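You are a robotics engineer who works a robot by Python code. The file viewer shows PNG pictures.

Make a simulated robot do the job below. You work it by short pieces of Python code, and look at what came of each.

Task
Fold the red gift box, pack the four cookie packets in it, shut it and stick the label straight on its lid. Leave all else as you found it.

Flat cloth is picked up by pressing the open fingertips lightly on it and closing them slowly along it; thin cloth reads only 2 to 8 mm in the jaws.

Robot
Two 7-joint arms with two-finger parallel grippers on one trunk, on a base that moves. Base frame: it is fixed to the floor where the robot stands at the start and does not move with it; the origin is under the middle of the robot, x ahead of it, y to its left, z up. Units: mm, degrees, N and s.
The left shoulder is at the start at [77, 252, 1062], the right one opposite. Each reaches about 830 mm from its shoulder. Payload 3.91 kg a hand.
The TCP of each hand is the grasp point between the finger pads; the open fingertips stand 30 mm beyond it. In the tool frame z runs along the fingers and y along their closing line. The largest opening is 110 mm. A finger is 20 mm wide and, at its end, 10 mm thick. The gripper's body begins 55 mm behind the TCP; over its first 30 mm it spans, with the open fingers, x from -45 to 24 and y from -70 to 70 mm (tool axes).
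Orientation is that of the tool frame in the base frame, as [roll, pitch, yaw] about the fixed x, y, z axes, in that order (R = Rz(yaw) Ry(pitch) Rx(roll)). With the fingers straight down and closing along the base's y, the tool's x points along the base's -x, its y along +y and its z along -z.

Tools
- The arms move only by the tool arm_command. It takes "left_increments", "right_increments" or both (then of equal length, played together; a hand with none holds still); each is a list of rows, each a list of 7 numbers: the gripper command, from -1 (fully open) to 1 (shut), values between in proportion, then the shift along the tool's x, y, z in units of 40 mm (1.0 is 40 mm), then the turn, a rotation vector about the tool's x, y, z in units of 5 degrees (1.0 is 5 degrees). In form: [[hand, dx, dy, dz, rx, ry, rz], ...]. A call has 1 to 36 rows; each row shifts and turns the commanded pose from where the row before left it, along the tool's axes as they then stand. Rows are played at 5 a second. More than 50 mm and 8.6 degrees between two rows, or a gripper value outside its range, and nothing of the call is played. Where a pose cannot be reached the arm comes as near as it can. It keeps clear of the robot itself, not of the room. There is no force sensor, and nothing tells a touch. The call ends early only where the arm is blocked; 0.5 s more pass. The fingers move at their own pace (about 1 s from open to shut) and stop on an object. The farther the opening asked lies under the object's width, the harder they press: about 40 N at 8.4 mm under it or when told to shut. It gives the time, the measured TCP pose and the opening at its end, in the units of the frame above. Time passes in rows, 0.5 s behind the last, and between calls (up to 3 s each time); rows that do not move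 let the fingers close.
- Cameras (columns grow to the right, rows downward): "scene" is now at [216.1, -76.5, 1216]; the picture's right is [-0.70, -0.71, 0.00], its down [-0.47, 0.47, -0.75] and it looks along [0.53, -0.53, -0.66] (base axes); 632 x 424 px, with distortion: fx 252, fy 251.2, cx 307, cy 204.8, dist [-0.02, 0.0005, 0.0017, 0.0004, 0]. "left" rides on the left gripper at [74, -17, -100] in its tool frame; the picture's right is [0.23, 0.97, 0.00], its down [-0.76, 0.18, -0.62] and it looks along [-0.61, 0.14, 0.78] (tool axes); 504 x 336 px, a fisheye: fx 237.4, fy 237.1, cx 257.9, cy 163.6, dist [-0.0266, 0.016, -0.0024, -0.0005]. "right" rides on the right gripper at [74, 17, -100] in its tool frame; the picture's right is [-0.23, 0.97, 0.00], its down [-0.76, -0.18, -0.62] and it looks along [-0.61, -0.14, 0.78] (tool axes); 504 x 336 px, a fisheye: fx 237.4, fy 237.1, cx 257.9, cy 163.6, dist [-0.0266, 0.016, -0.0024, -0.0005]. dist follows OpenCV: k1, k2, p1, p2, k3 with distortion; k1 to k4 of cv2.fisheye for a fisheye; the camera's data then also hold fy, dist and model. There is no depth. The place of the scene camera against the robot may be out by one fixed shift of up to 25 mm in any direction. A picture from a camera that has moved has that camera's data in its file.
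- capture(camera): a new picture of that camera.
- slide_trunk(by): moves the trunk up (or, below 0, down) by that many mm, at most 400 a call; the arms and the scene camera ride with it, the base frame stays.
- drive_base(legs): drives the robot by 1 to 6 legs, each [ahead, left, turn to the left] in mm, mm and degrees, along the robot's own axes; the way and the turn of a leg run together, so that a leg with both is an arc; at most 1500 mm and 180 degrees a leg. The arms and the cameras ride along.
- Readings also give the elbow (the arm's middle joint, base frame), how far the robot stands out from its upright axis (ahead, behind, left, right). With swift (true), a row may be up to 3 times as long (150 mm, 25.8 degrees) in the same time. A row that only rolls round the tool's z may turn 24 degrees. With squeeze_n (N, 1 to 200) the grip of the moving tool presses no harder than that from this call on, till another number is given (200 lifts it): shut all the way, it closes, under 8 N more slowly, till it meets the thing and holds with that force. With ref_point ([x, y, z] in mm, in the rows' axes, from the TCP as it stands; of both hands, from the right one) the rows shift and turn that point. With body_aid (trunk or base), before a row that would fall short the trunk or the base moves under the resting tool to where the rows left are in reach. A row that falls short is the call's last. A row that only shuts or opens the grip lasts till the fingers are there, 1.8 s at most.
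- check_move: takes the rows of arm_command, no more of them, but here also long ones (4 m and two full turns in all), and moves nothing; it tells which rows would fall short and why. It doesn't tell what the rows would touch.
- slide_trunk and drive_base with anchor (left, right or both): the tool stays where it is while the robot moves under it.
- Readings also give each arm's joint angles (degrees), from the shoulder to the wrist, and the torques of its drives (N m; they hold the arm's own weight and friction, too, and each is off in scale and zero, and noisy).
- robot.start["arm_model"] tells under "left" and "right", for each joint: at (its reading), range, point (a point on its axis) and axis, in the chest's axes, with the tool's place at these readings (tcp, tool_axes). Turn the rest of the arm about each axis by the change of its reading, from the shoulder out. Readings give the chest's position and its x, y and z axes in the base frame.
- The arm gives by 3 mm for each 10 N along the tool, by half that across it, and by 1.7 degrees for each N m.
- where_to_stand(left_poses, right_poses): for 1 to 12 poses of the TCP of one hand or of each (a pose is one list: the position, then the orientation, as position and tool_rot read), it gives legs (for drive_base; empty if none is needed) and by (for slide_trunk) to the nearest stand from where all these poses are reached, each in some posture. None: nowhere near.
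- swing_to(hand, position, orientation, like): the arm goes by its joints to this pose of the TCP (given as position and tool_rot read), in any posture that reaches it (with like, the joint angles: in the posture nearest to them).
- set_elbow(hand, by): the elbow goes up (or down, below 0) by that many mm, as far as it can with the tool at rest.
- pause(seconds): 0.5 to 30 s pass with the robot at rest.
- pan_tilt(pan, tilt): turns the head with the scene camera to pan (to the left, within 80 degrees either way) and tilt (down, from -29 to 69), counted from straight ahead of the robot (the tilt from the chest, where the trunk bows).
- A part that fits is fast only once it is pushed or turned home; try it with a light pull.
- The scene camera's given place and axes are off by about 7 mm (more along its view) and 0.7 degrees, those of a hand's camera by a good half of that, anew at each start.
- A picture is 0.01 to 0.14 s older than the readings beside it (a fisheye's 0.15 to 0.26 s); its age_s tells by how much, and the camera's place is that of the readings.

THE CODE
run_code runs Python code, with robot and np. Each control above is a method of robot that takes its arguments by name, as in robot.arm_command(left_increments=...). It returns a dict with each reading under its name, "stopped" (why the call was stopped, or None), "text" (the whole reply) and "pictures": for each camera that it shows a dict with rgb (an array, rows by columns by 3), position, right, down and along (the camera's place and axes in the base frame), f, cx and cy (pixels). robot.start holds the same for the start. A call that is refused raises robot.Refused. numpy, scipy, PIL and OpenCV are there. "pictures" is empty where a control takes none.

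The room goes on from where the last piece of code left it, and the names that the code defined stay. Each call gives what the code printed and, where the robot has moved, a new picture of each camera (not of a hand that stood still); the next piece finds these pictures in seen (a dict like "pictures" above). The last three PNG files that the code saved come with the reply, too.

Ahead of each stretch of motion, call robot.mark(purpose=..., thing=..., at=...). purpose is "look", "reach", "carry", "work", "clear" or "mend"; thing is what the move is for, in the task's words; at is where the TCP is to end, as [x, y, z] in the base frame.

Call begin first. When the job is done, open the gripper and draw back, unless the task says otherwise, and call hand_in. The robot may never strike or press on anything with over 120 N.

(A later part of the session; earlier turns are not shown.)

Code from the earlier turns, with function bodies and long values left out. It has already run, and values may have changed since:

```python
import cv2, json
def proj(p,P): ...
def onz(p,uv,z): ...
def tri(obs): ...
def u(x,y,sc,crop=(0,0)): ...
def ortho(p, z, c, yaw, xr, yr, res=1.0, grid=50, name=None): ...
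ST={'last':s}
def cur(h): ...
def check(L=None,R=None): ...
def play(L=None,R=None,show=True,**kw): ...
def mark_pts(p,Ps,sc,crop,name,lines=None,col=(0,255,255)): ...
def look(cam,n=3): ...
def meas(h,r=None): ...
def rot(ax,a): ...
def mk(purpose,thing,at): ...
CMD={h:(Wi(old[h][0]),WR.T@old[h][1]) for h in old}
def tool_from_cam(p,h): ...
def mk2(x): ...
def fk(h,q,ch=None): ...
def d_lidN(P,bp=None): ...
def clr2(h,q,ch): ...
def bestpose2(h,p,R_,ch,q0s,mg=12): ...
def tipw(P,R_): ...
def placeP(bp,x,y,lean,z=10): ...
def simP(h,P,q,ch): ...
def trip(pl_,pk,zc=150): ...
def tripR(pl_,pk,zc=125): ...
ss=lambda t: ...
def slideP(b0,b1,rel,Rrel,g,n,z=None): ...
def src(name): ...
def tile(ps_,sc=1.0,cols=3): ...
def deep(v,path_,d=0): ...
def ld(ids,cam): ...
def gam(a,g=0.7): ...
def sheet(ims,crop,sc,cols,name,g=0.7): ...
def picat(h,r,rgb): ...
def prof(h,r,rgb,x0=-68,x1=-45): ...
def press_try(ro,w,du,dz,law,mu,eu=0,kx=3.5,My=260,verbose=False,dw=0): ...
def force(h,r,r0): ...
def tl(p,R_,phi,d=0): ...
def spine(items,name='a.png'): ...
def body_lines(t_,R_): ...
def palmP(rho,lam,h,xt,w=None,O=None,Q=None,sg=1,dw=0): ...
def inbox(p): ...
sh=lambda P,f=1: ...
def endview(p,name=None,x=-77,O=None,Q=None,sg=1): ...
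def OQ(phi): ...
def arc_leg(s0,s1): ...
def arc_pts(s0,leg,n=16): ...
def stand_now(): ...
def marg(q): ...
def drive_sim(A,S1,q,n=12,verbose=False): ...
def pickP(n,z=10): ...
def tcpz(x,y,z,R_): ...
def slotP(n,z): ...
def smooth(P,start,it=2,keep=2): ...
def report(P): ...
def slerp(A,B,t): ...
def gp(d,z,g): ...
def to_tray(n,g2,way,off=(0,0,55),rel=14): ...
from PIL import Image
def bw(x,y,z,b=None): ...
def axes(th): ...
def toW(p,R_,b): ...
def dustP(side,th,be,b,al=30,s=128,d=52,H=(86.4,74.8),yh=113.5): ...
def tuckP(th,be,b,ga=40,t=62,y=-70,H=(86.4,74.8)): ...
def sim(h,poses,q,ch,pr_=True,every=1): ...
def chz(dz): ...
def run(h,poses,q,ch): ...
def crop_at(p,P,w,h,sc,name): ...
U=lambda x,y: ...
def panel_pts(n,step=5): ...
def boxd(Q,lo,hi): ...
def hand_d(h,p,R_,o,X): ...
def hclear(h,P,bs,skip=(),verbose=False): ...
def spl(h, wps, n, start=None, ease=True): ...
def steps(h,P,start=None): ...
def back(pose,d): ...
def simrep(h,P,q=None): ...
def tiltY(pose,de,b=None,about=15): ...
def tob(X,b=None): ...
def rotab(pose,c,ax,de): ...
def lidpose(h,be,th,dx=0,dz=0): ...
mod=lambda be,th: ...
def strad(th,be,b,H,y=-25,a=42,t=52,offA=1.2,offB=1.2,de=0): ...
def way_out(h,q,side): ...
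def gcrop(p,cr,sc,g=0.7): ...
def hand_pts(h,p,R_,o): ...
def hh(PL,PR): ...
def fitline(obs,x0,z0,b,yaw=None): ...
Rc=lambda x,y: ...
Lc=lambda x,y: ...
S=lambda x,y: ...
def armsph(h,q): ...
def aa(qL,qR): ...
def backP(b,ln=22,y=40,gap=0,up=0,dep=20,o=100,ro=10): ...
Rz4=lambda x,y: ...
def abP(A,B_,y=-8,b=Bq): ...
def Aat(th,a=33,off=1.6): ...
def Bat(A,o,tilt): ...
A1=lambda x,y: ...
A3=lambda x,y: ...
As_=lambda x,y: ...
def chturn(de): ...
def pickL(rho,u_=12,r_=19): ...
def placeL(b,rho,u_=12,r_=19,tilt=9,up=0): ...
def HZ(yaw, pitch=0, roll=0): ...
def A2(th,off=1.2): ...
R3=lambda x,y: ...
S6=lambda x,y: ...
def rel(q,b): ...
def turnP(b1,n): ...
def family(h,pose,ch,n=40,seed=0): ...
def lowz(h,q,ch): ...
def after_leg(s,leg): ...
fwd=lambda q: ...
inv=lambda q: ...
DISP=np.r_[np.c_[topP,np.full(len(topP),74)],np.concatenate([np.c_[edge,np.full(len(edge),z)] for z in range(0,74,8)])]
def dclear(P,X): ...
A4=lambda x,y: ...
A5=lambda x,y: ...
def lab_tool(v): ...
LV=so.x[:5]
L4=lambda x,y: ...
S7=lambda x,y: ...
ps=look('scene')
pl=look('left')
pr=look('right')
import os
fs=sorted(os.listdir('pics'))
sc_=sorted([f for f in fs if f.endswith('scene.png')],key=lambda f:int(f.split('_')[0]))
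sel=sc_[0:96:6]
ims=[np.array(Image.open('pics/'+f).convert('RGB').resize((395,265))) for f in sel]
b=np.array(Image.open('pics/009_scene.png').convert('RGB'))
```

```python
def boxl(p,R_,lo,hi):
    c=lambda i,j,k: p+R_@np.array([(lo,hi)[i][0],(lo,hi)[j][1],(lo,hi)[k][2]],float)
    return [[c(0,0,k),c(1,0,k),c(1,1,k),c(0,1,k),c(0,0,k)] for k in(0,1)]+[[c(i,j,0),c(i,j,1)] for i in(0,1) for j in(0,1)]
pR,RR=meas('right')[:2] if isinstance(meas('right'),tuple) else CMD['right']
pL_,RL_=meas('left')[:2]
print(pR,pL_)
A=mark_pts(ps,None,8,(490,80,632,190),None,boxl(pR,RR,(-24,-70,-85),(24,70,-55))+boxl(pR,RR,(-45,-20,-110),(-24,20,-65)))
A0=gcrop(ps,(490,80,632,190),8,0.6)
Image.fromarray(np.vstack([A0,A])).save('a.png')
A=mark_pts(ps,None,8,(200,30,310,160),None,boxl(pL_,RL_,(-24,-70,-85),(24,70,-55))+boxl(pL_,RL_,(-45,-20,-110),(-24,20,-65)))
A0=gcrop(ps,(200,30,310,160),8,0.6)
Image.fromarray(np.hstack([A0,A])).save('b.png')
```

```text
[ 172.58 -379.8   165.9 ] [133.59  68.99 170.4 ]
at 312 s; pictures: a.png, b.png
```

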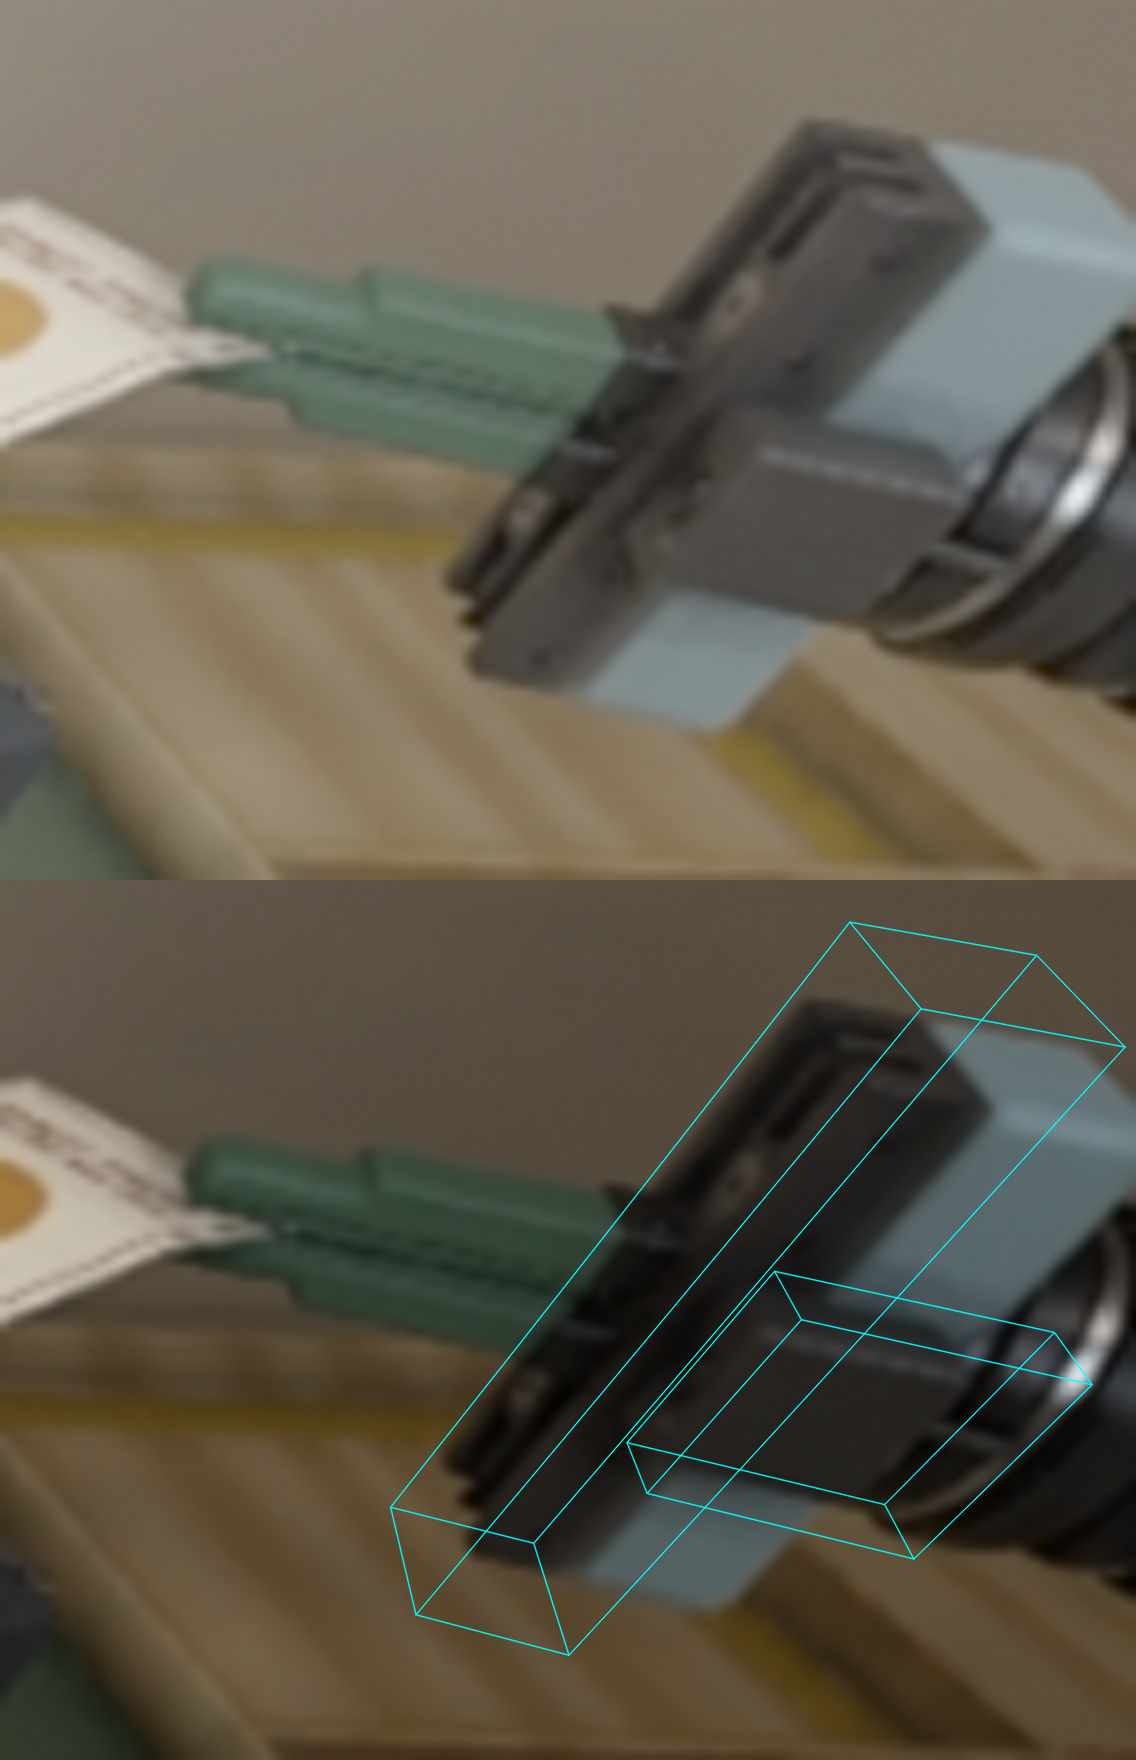

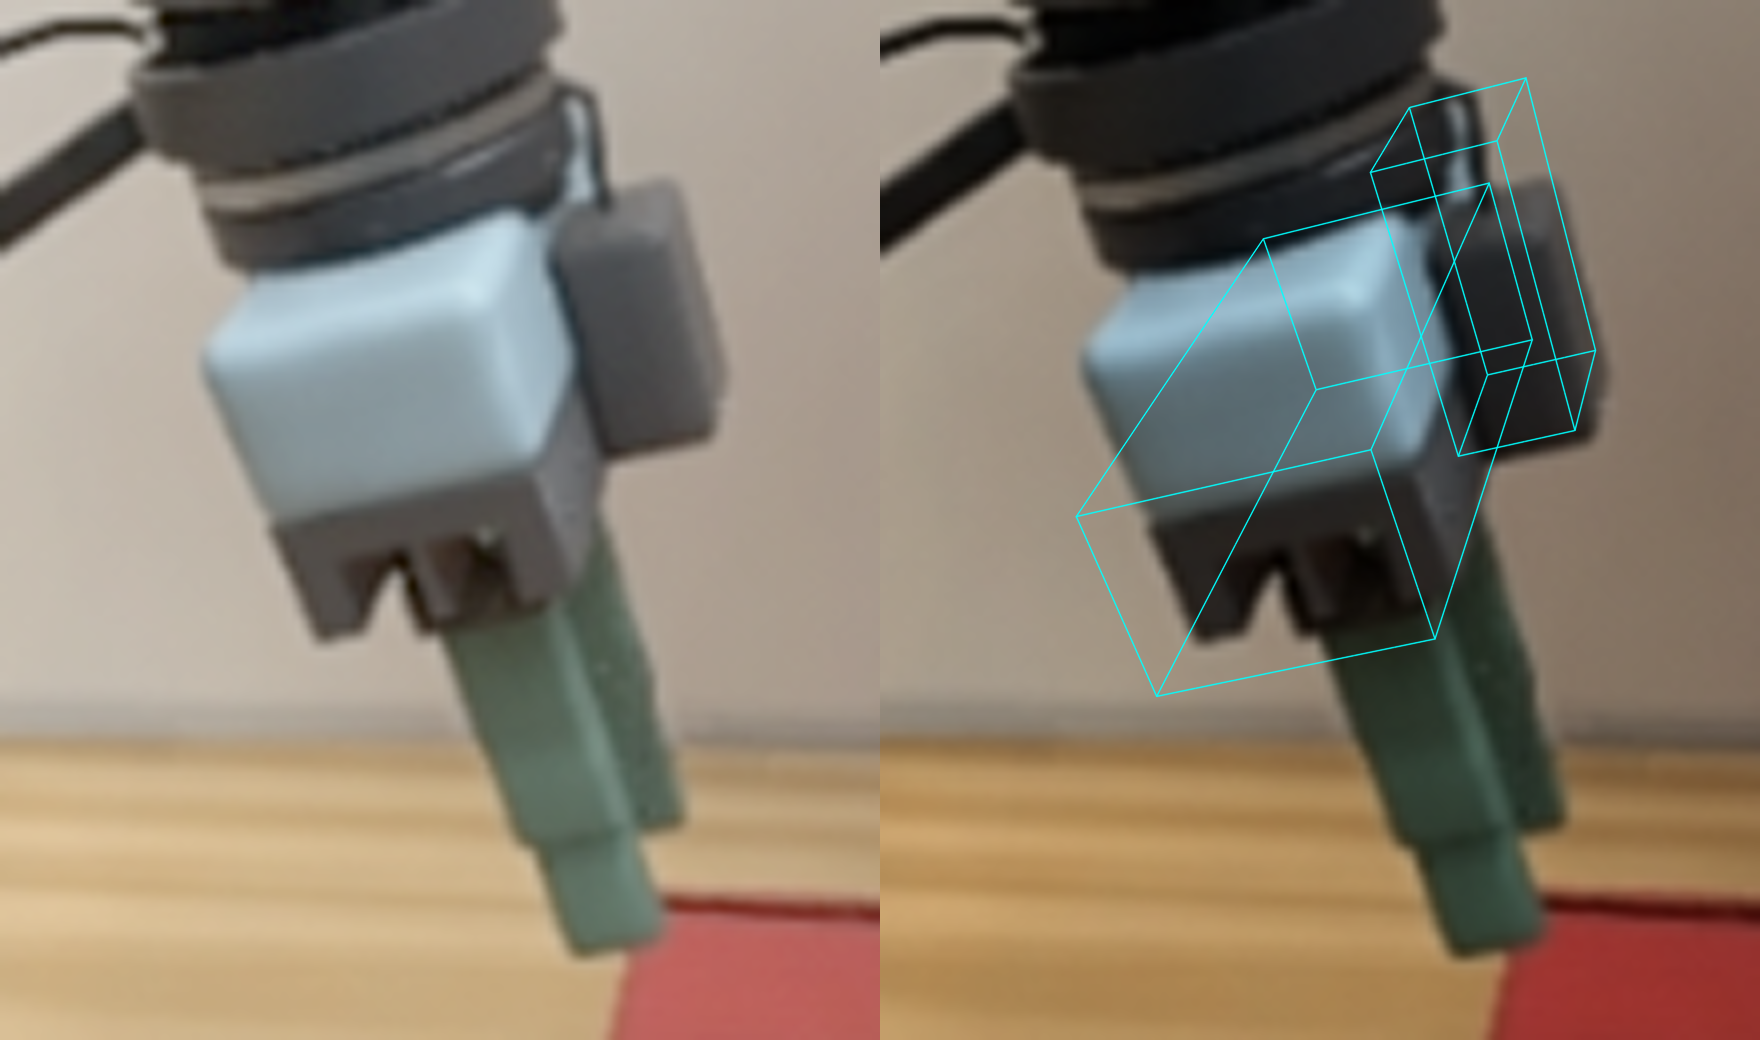

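```python
B7=(114,-2,88.6)
def lab_w(pose,v=None):
    L=lab_tool(LV if v is None else v); return {k:pose[0]+pose[1]@q for k,q in L.items()}
def placeF(b,up,tilt=3,xf=58.5,yc=-20,dyaw=0,v=None):
    v=LV if v is None else v
    R_=rot('z',dyaw)@rot('y',tilt)@HZ(v[2]); L=lab_tool(v); m=(L['TL']+L['TR'])/2
    return toW(np.array([xf,yc,75.3+up])-R_@m,R_,b)
def palm_pts(p,R_):
    L=[[x,y,z] for x in(-23,0,23) for y in np.linspace(-60,60,25) for z in(-55,-75,-100)]+[[x,y,z] for x in(-45,-35) for y in(-17,17) for z in(-60,-80,-97)]+[[x,y,z] for x in(-10,10) for y,z in((10,30),(10,8),(17,8),(17,-20),(17,-55))]
    return p+np.array(L,float)@R_.T
def pclear(P,b=B7):
    out=[]
    for q in P:
        X=np.array([tob(x,b) for x in palm_pts(q[0],q[1])]); out.append(round(float(boxd(X,(-87,-124,0),(81,124,75)).min()),1))
    return out
hov=placeF(B7,13); print(hov[0],{k:np.round(tob(x,B7),1) for k,x in lab_w(hov).items()})
print(pclear([placeF(B7,u_) for u_ in(13,5,0,-3)]))
m1=(np.array([128,-245,166.]),HZ(56)); m2=(hov[0]+[6,-52,24],slerp(hov[1],HZ(56),0.25))
P=spl('right',[(*m1,1),(*m2,1),(*hov,1)],13)
o=simrep('right',P); print(pclear(P)); print(dclear(P,DISP)); print(hh([cur('left')],P))
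print([np.round(tob(lab_w(q)['TL'],B7)[[0,2]]).tolist() for q in P])
print(np.round([k[0] for k in o]))
print(aa(np.array(ST['last']['left_joint angles']),o[-1][0]))
print(check(None,P)['text'])
```

```text
[ 91.11 -66.77 111.09] {'BL': array([-56.6,  18.9, 110.6]), 'BR': array([-56.6, -58.9, 110.6]), 'HL': array([-17.4,  18.9, 108.6]), 'HR': array([-17.4, -58.9, 108.6]), 'TL': array([58.5, 18.9, 88.3]), 'TR': array([ 58.5, -58.9,  88.3])}
[4.5, 4.0, 3.7, 2.4]
right 13 steps [27.8  1.7] err 0.0 marg 25 leaf 419 minJ6 3 end [ 89.  45. -70. 118.  -2. -25. -23.]
[254.5, 230.3, 206.4, 183.1, 160.6, 138.9, 116.5, 93.8, 72.0, 54.2, 37.5, 18.6, 4.5]
[58, 41, 28, 27, 26, 25, 22, 31, 39, 33, 36, 48, 57]
[373. 348. 322. 297. 272. 247. 223. 201. 178. 153. 128. 105.  94.]
[[-240.0, 149.0], [-213.0, 150.0], [-187.0, 150.0], [-160.0, 150.0], [-134.0, 150.0], [-107.0, 149.0], [-81.0, 144.0], [-55.0, 137.0], [-29.0, 128.0], [-4.0, 118.0], [21.0, 108.0], [45.0, 96.0], [59.0, 88.0]]
[[114.  64. -88.  71.   3.  55.  -8.]
 [114.  66. -88.  80.   3.  47.  -8.]
 [113.  67. -87.  87.   4.  40.  -9.]
 [112.  68. -87.  93.   5.  32. -11.]
 [111.  67. -86.  99.   6.  25. -12.]
 [110.  67. -85. 104.   7.  18. -14.]
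 [108.  65. -82. 108.   8.  10. -16.]
 [104.  63. -79. 112.   9.   3. -19.]
 [ 99.  60. -75. 115.   8.  -4. -21.]
 [ 96.  56. -72. 117.   6. -11. -22.]
 [ 93.  52. -71. 118.   3. -17. -23.]
 [ 90.  48. -70. 119.   0. -22. -23.]
 [ 89.  45. -70. 118.  -2. -25. -23.]]
(170, 12, 12)
every row is in reach
at 312 s; pictures: scene
```

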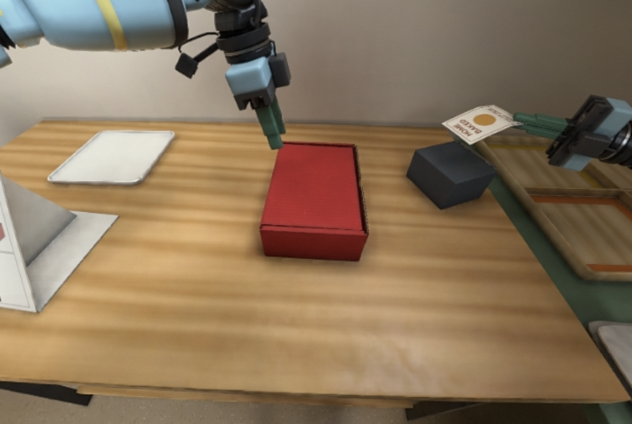

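```python
hov=placeF(B7,18,xf=56); m2=(hov[0]+[6,-52,22],slerp(hov[1],HZ(56),0.25))
P=spl('right',[(*m1,1),(*m2,1),(*hov,1)],14)
mk('carry','label',hov[0]); r=play(None,P); r_hov=r
ps=look('scene'); pl=look('left'); pr=look('right')
po=meas('right')[:2]; Lw=lab_w(po); ln=[[Lw[k] for k in('BL','HL','TL','TR','HR','BR','BL')]]
print({k:np.round(tob(x,B7),1) for k,x in Lw.items()})
mark_pts(ps,None,7,(245,130,445,290),'s.png',ln); mark_pts(pl,None,4,(100,0,400,220),'l.png',ln); mark_pts(pr,None,3,(0,0,504,336),'r.png',ln)
```

```text
["right joints allow a turn about the tool's z of: [260.0, -230.0]"]
left pos [133.2  68.9 170.9] open 35.8 err [ 0.7  0.3 -0.3] [0. 0. 0.] J [143.4, 15.7, -105.5, 63.7, -58.0, 81.9, 133.4] elb [-104.  307.  339.] tq [21.17, 0.25, 6.32, -2.08, 0.27, -0.36, -0.19]
right pos [ 90.5 -71.3 116.3] open 0.5 err [-0.6 -2.   0.2] [ 0.1  0.1 -0. ] J [89.6, 46.1, -70.3, 118.5, -1.9, -24.5, -22.2] elb [-183. -484.  103.] tq [14.66, 1.9, 8.18, 2.09, -0.53, 0.41, -0.02]
{'BL': array([-61.1,  19.4, 115.9]), 'BR': array([-61.1, -58.4, 115.7]), 'HL': array([-21.9,  19.4, 113.9]), 'HR': array([-22. , -58.4, 113.7]), 'TL': array([54. , 19.4, 93.7]), 'TR': array([ 54. , -58.4,  93.5])}
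at 315 s; pictures: scene, right, s.png, l.png, r.png
```

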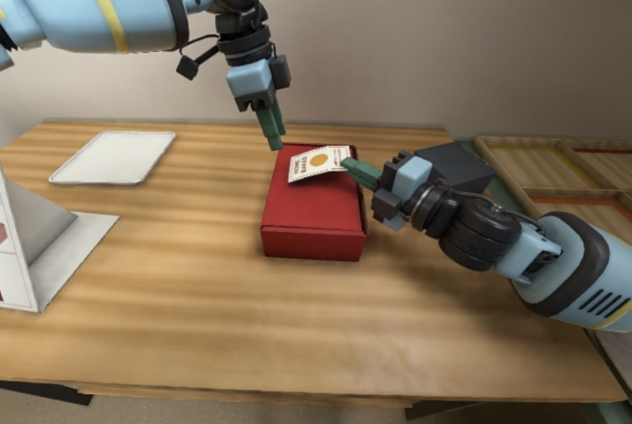

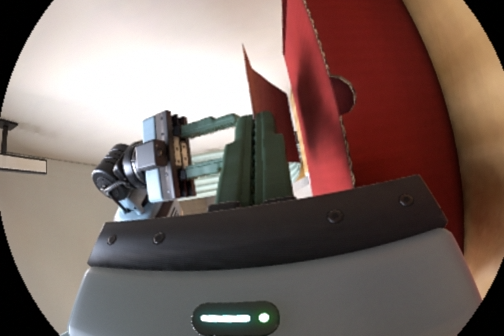

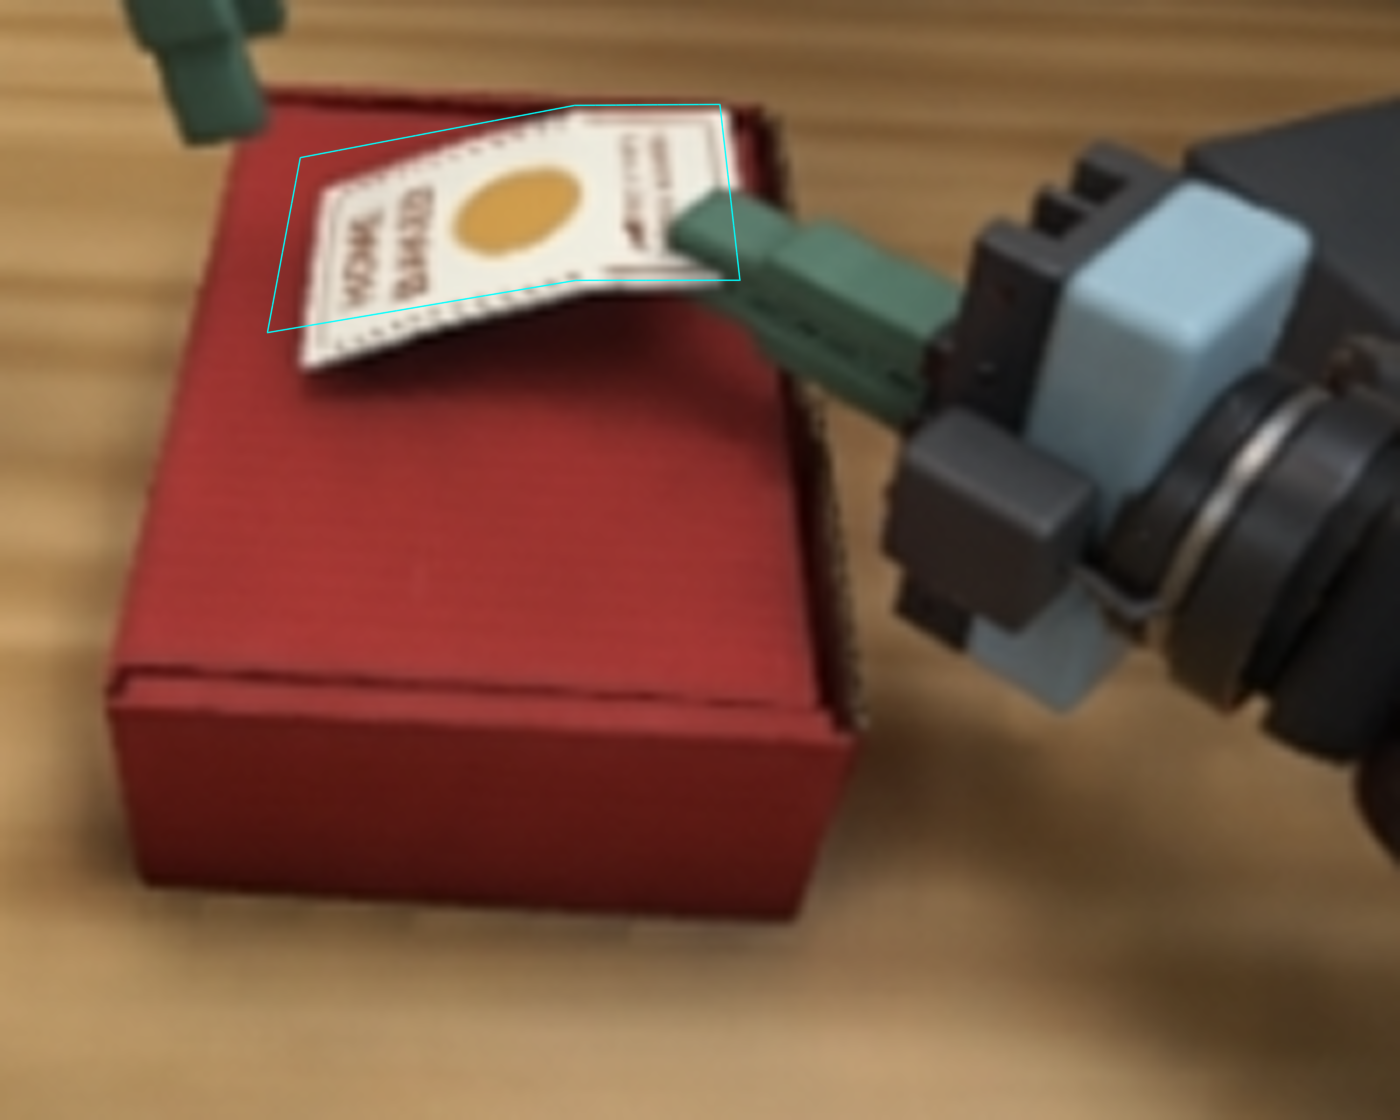

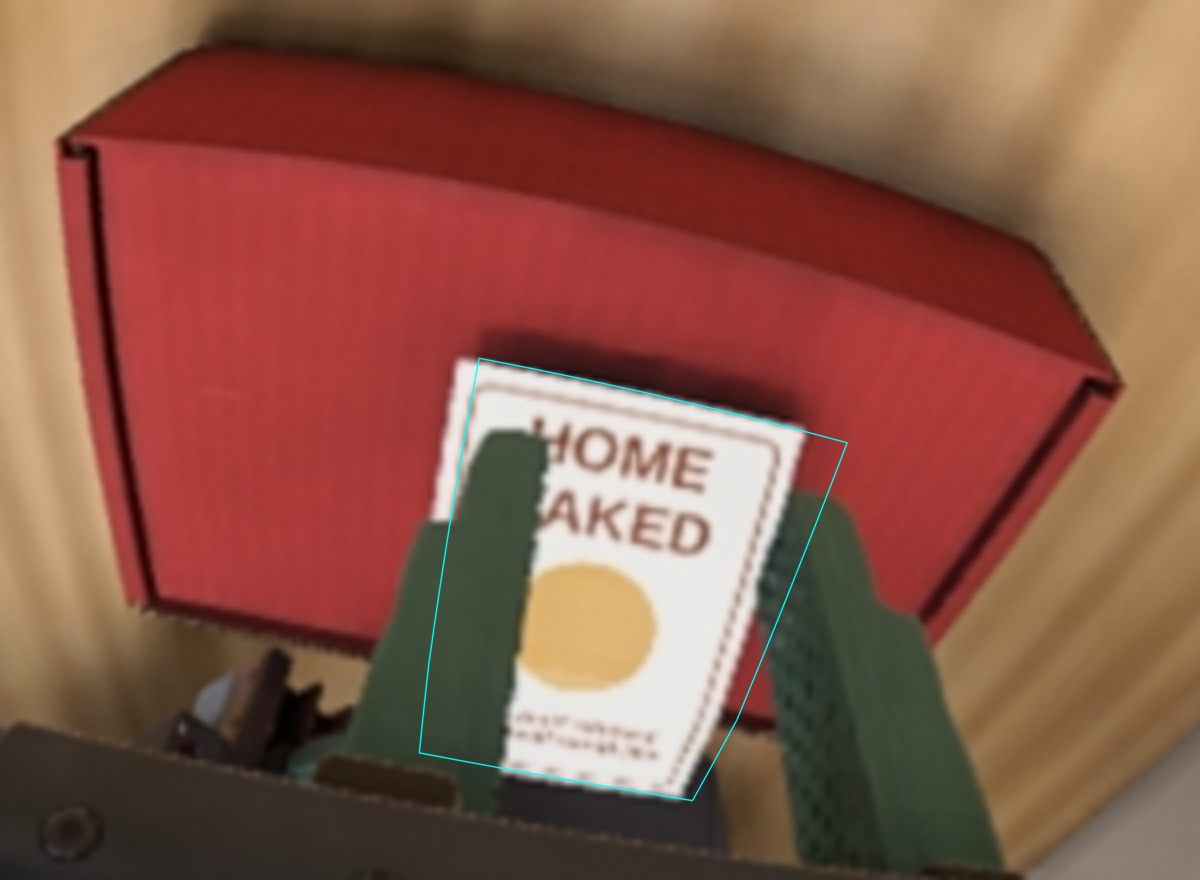

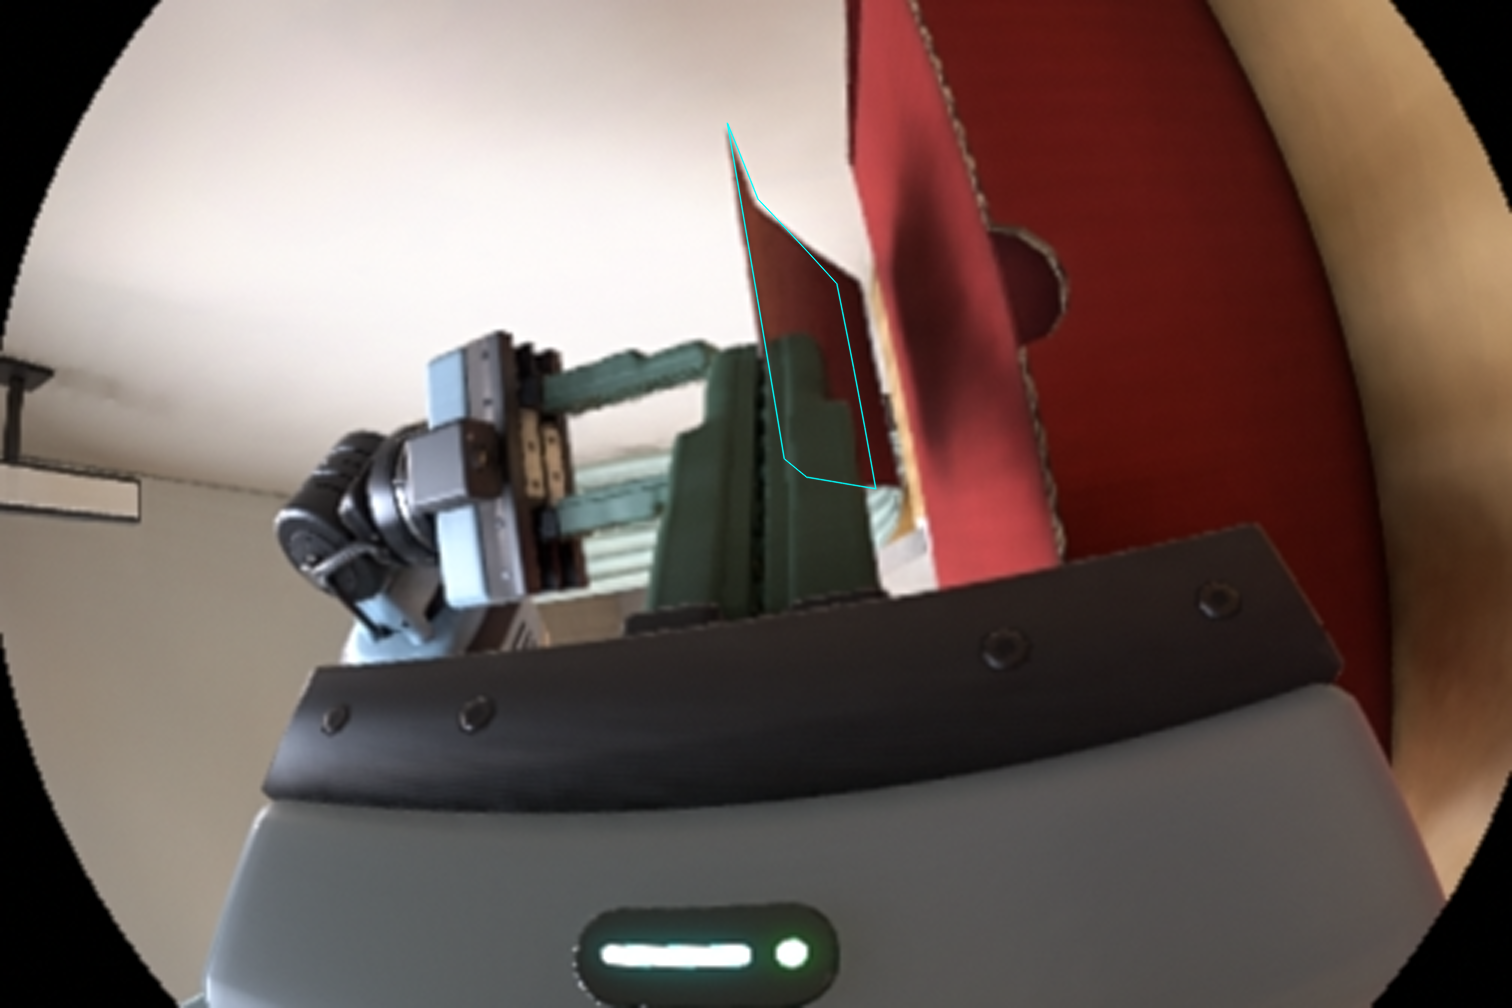

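```python
ul=lambda x,y:u(x,y,4,(100,0)); us=lambda x,y:u(x,y,7,(245,130)); ur=lambda x,y:u(x,y,3,(0,0))
OB=dict(TL=[(pl,ul(458,361)),(ps,us(302,368)),(pr,ur(897,484))],TR=[(pl,ul(806,428)),(ps,us(324,189)),(pr,ur(859,280))],BR=[(pl,ul(683,798)),(ps,us(728,110)),(pr,ur(727,130))],HR=[(ps,us(580,113)),(pr,ur(756,205))])
for k,o in OB.items():
    X,e=tri(o); print(k,np.round(tob(X,B7),1),e)
for k,o in dict(bl=[(pl,ul(95,146)),(ps,us(125,666))],br=[(pl,ul(1092,377)),(ps,us(240,110))],fl=[(pl,ul(157,598)),(ps,us(818,705))]).items():
    X,e=tri(o); print(k,np.round(tob(X,B7),1),e)
a=ortho(pl,75.3,B7[:2],B7[2],(-110,110),(-140,140),0.25,20); Image.fromarray(a).save('a.png')
a=ortho(pl,86,B7[:2],B7[2],(-110,110),(-140,140),0.25,20); Image.fromarray(a).save('b.png')
```

```text
TL [45.7 22.4 85.8] [array([2.2, 1.2]), array([-0.3, -0.4]), array([1.2, 2.2])]
TR [ 47.3 -54.   85.1] [array([1.8, 2. ]), array([-0.2,  0.4]), array([0.7, 1.2])]
BR [-62.7 -55.7 115.4] [array([-0.4,  0.6]), array([-0.3,  0.1]), array([ 0.5, -0.7])]
HR [-23.7 -55.1 113.9] [array([ 0.1, -0.3]), array([0.6, 0.3])]
bl [ 78.4 113.7  72.6] [array([1.1, 2.7]), array([-1.7,  0.7])]
br [  79.1 -113.9   73.4] [array([-0.2, -0.8]), array([ 0.2, -0.3])]
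fl [-76.  115.7  72. ] [array([0.5, 1.4]), array([-0.9,  0.9])]
at 315 s; pictures: a.png, b.png
```

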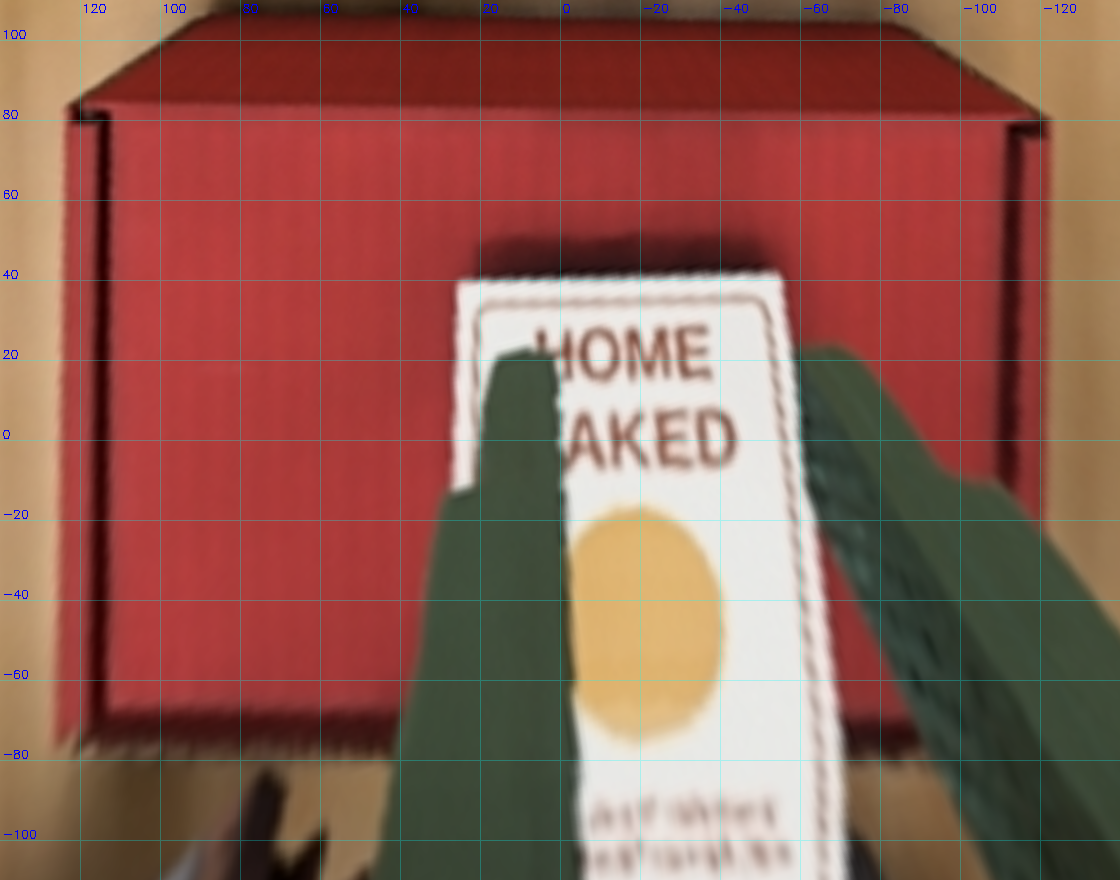

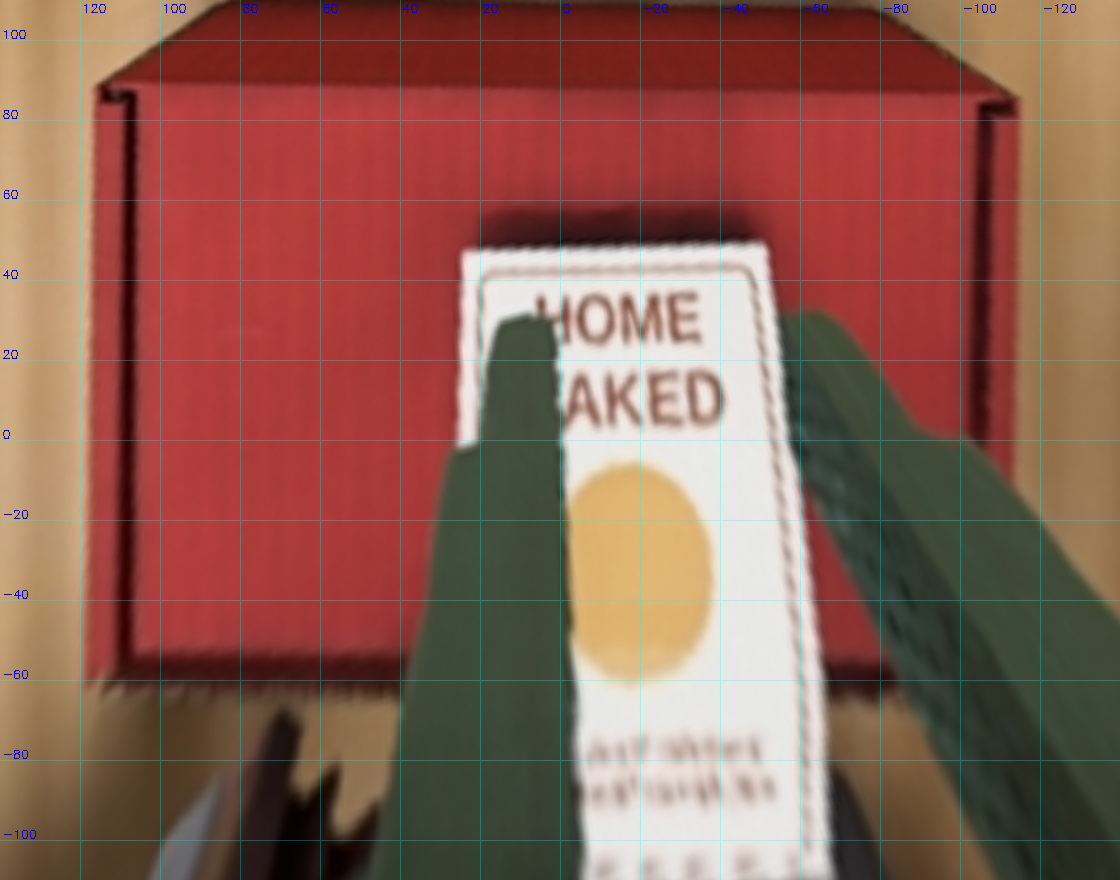

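```python
from scipy.ndimage import gaussian_filter1d as gf
def edge(p,z,b,axis,c0,span,half=5,ch=1,sgn=0,res=0.2):
    # edge near coordinate c0 of box axis (0: x=const, 1: y=const), running over span of the other axis
    ts=np.arange(span[0],span[1],1.0); ss=np.arange(c0-half,c0+half,res); Tt,S=np.meshgrid(ts,ss,indexing='ij')
    X,Y=(S,Tt) if axis==0 else (Tt,S); Z=z(X) if callable(z) else np.full_like(X,z)
    Pw=np.stack([X,Y,Z],-1).reshape(-1,3)@rot('z',b[2]).T+[b[0],b[1],0]
    uv=proj(p,Pw).reshape(X.shape+(2,)).astype(np.float32)
    im=cv2.remap(np.ascontiguousarray(p['rgb'][...,ch].astype(np.float32)),uv[...,0],uv[...,1],cv2.INTER_CUBIC)
    g=gf(gf(im,3,axis=1,order=1),1.5,axis=0); g=np.abs(g) if sgn==0 else g*sgn
    e=ss[g.argmax(1)]; k=np.polyfit(ts,e,1)
    for _ in range(2):
        m=np.abs(e-np.polyval(k,ts))<max(0.6,2*np.std(e-np.polyval(k,ts))); k=np.polyfit(ts[m],e[m],1)
    th=np.degrees(np.arctan(k[0]))*(-1 if axis==0 else 1)
    return dict(pos=round(float(np.polyval(k,ts.mean())),1),yaw=round(float(th),2),rms=round(float(np.std((e-np.polyval(k,ts))[m])),2))
pl=look('left',8); ps=look('scene',8)
print('L back',edge(pl,75.3,B7,0,83,(-105,105),4,0,-1))
print('L left gap',edge(pl,74,B7,1,114.5,(-60,70),3,0,-1)); print('L right gap',edge(pl,74.5,B7,1,-112,(0,70),3,0,1))
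print('L label far',edge(pl,85.5,B7,0,48,(-48,21),4,1,-1))
print('S back',edge(ps,75.3,B7,0,79,(-100,105),6,1,1))
print('S label far',edge(ps,85.5,B7,0,46.5,(-48,18),5,2,-1))
print('S near rim',edge(ps,75,B7,1,124,(-70,70),5,0,-1))
print('S label tab right',edge(ps,lambda x:113.9-(x+23.7)*0.04,B7,1,-55,(-58,-28),6,2,1))
a=ortho(ps,85.5,B7[:2],B7[2],(-110,110),(-140,140),0.25,20); Image.fromarray(a).save('a.png')
```

```text
L back {'pos': 82.8, 'yaw': -0.76, 'rms': 0.08}
L left gap {'pos': 113.6, 'yaw': -0.34, 'rms': 0.1}
L right gap {'pos': -110.7, 'yaw': -1.28, 'rms': 0.1}
L label far {'pos': 48.0, 'yaw': 1.47, 'rms': 0.07}
S back {'pos': 78.7, 'yaw': -0.37, 'rms': 0.21}
S label far {'pos': 46.7, 'yaw': 1.54, 'rms': 0.2}
S near rim {'pos': 125.6, 'yaw': -0.33, 'rms': 0.2}
S label tab right {'pos': -56.0, 'yaw': -0.37, 'rms': 0.06}
at 315 s; pictures: a.png
```

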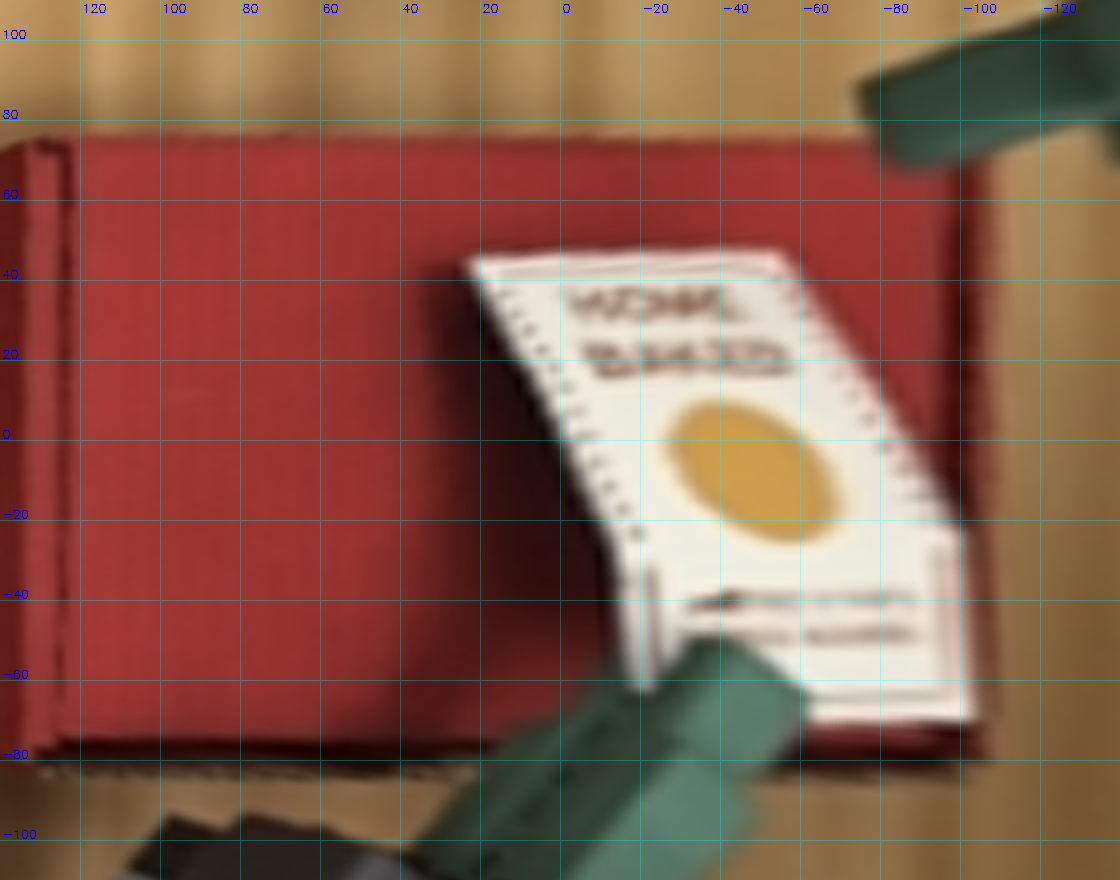

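```python
po=tool_from_cam(pr,'right'); print('tool by cam',po[0],'meas',meas('right')[0],'cmd',CMD['right'][0])
print('model clear now',pclear([meas('right')[:2]]))
for nm,uv,yy in(('bot',(895,608),58),('top',(990,228),-58)):
    q=po[0]+po[1]@[-22,yy,-55]; print(nm,'model',np.round(tob(q,B7),1),'seen',np.round(tob(onz(ps,us(*uv),q[2]),B7),1))
for uv in((868,720),(835,530),(812,400),(778,130)): print('wall top',np.round(tob(onz(ps,us(*uv),73.5),B7),1))
for uv in((1390,700),(1365,400),(1290,170),(1210,5)): print('wall foot',np.round(tob(onz(pr,ur(*uv),0),B7),1))
for uv in((1062,550),(1027,360),(985,225),(915,5)): print('wall top R',[np.round(tob(onz(pr,ur(*uv),z),B7),1) for z in(72,74)])
for k in('TL','TR','HR','BR'):
    X,e=tri(OB[k]); print(k,np.round((X-po[0])@po[1],1),np.round(lab_tool(LV)[k],1))
```

```text
tool by cam [ 89.67 -70.66 116.33] meas [ 90.48 -71.31 116.3 ] cmd [ 91.05 -69.27 116.09]
model clear now [9.2]
bot model [-97.   76.5  59.7] seen [-102.2   72.8   59.7]
top model [-91.1  76.4 175.6] seen [-97.3  78.  175.6]
wall top [-87.8 118.5  73.5]
wall top [-86.7  60.8  73.5]
wall top [-85.8  13.7  73.5]
wall top [ -87.7 -112.4   73.5]
wall foot [-81.2  90.8  -0. ]
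wall foot [-84.4  29.8   0. ]
wall foot [-83.8 -20.    0. ]
wall foot [-84.2 -65.2   0. ]
wall top R [array([-83.,  45.,  72.]), array([-89.6,  44.6,  74. ])]
wall top R [array([-84.5,  13.4,  72. ]), array([-91. ,  14.9,  74. ])]
wall top R [array([-80.7, -13.3,  72. ]), array([-87.4, -10.3,  74. ])]
wall top R [array([-83.9, -65.7,  72. ]), array([-90.5, -59.7,  74. ])]
TL [-79.7  24.7  84.8] [-84.1  16.3  92.3]
TR [-25.3  25.3 138.4] [-27.6  16.3 145.8]
HR [25.2  0.1 86.6] [25.2  0.  90. ]
BR [52.4  0.5 58.6] [52.2  0.  61.5]
at 315 s; pictures: none, as the robot has not moved
```

```python
Hh=cv2.getPerspectiveTransform(np.float32([(682,304),(1015,320),(1062,560),(750,541)]),np.float32([(80,123),(80,-123),(-80,-123),(-80,123)]))
print(np.round(cv2.perspectiveTransform(np.float32([[(831,347),(932,352),(971,526),(872,521)]]),Hh)[0],1))
bx,by=rot('z',B7[2])[:,0],rot('z',B7[2])[:,1]; Zu=np.array([0,0,1.])
c=bw(-63.7,-17.5,115.5,B7); q=rotab(rotab(CMD['right'],c,Zu,-2.05),c,by,-3)
al=(q[0]+bx*6.0-by*0.5-Zu*11,q[1]); print(al[0],pclear([al]))
P=spl('right',[(al[0]+Zu*6-bx*1,slerp(CMD['right'][1],al[1],0.9),1),(*al,1)],4)
mk('carry','label',al[0]); r=play(None,P)
ps=look('scene',8); pl=look('left',8); pr=look('right')
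mark_pts(ps,None,7,(245,130,445,290),'s.png'); mark_pts(pl,None,4,(100,0,400,220),'l.png'); mark_pts(pr,None,3,(0,0,504,336),'r.png')
```

```text
[[ 57.   18.5]
 [ 57.  -56.6]
 [-59.5 -57.1]
 [-60.1  20.3]]
[ 91.61 -61.92 104.95] [-4.4]
["right joints allow a turn about the tool's z of: [240.0, -230.0]"]
left pos [133.2  68.8 170.8] open 35.8 err [ 0.8  0.2 -0.4] [0. 0. 0.] J [143.4, 15.7, -105.5, 63.7, -58.0, 81.9, 133.4] elb [-104.  307.  339.] tq [21.9, 0.81, 6.6, -1.99, 0.25, -0.32, -0.14]
right pos [ 91.1 -63.5 104.1] open 0.5 err [-0.5 -1.5 -0.8] [ 0.1  0.4 -0. ] J [83.4, 42.9, -66.2, 117.6, -7.7, -25.9, -20.0] elb [-190. -465.   74.] tq [14.69, 1.57, 7.8, 3.53, -0.56, 0.38, -0.04]
at 317 s; pictures: scene, right, s.png, l.png, r.png
```

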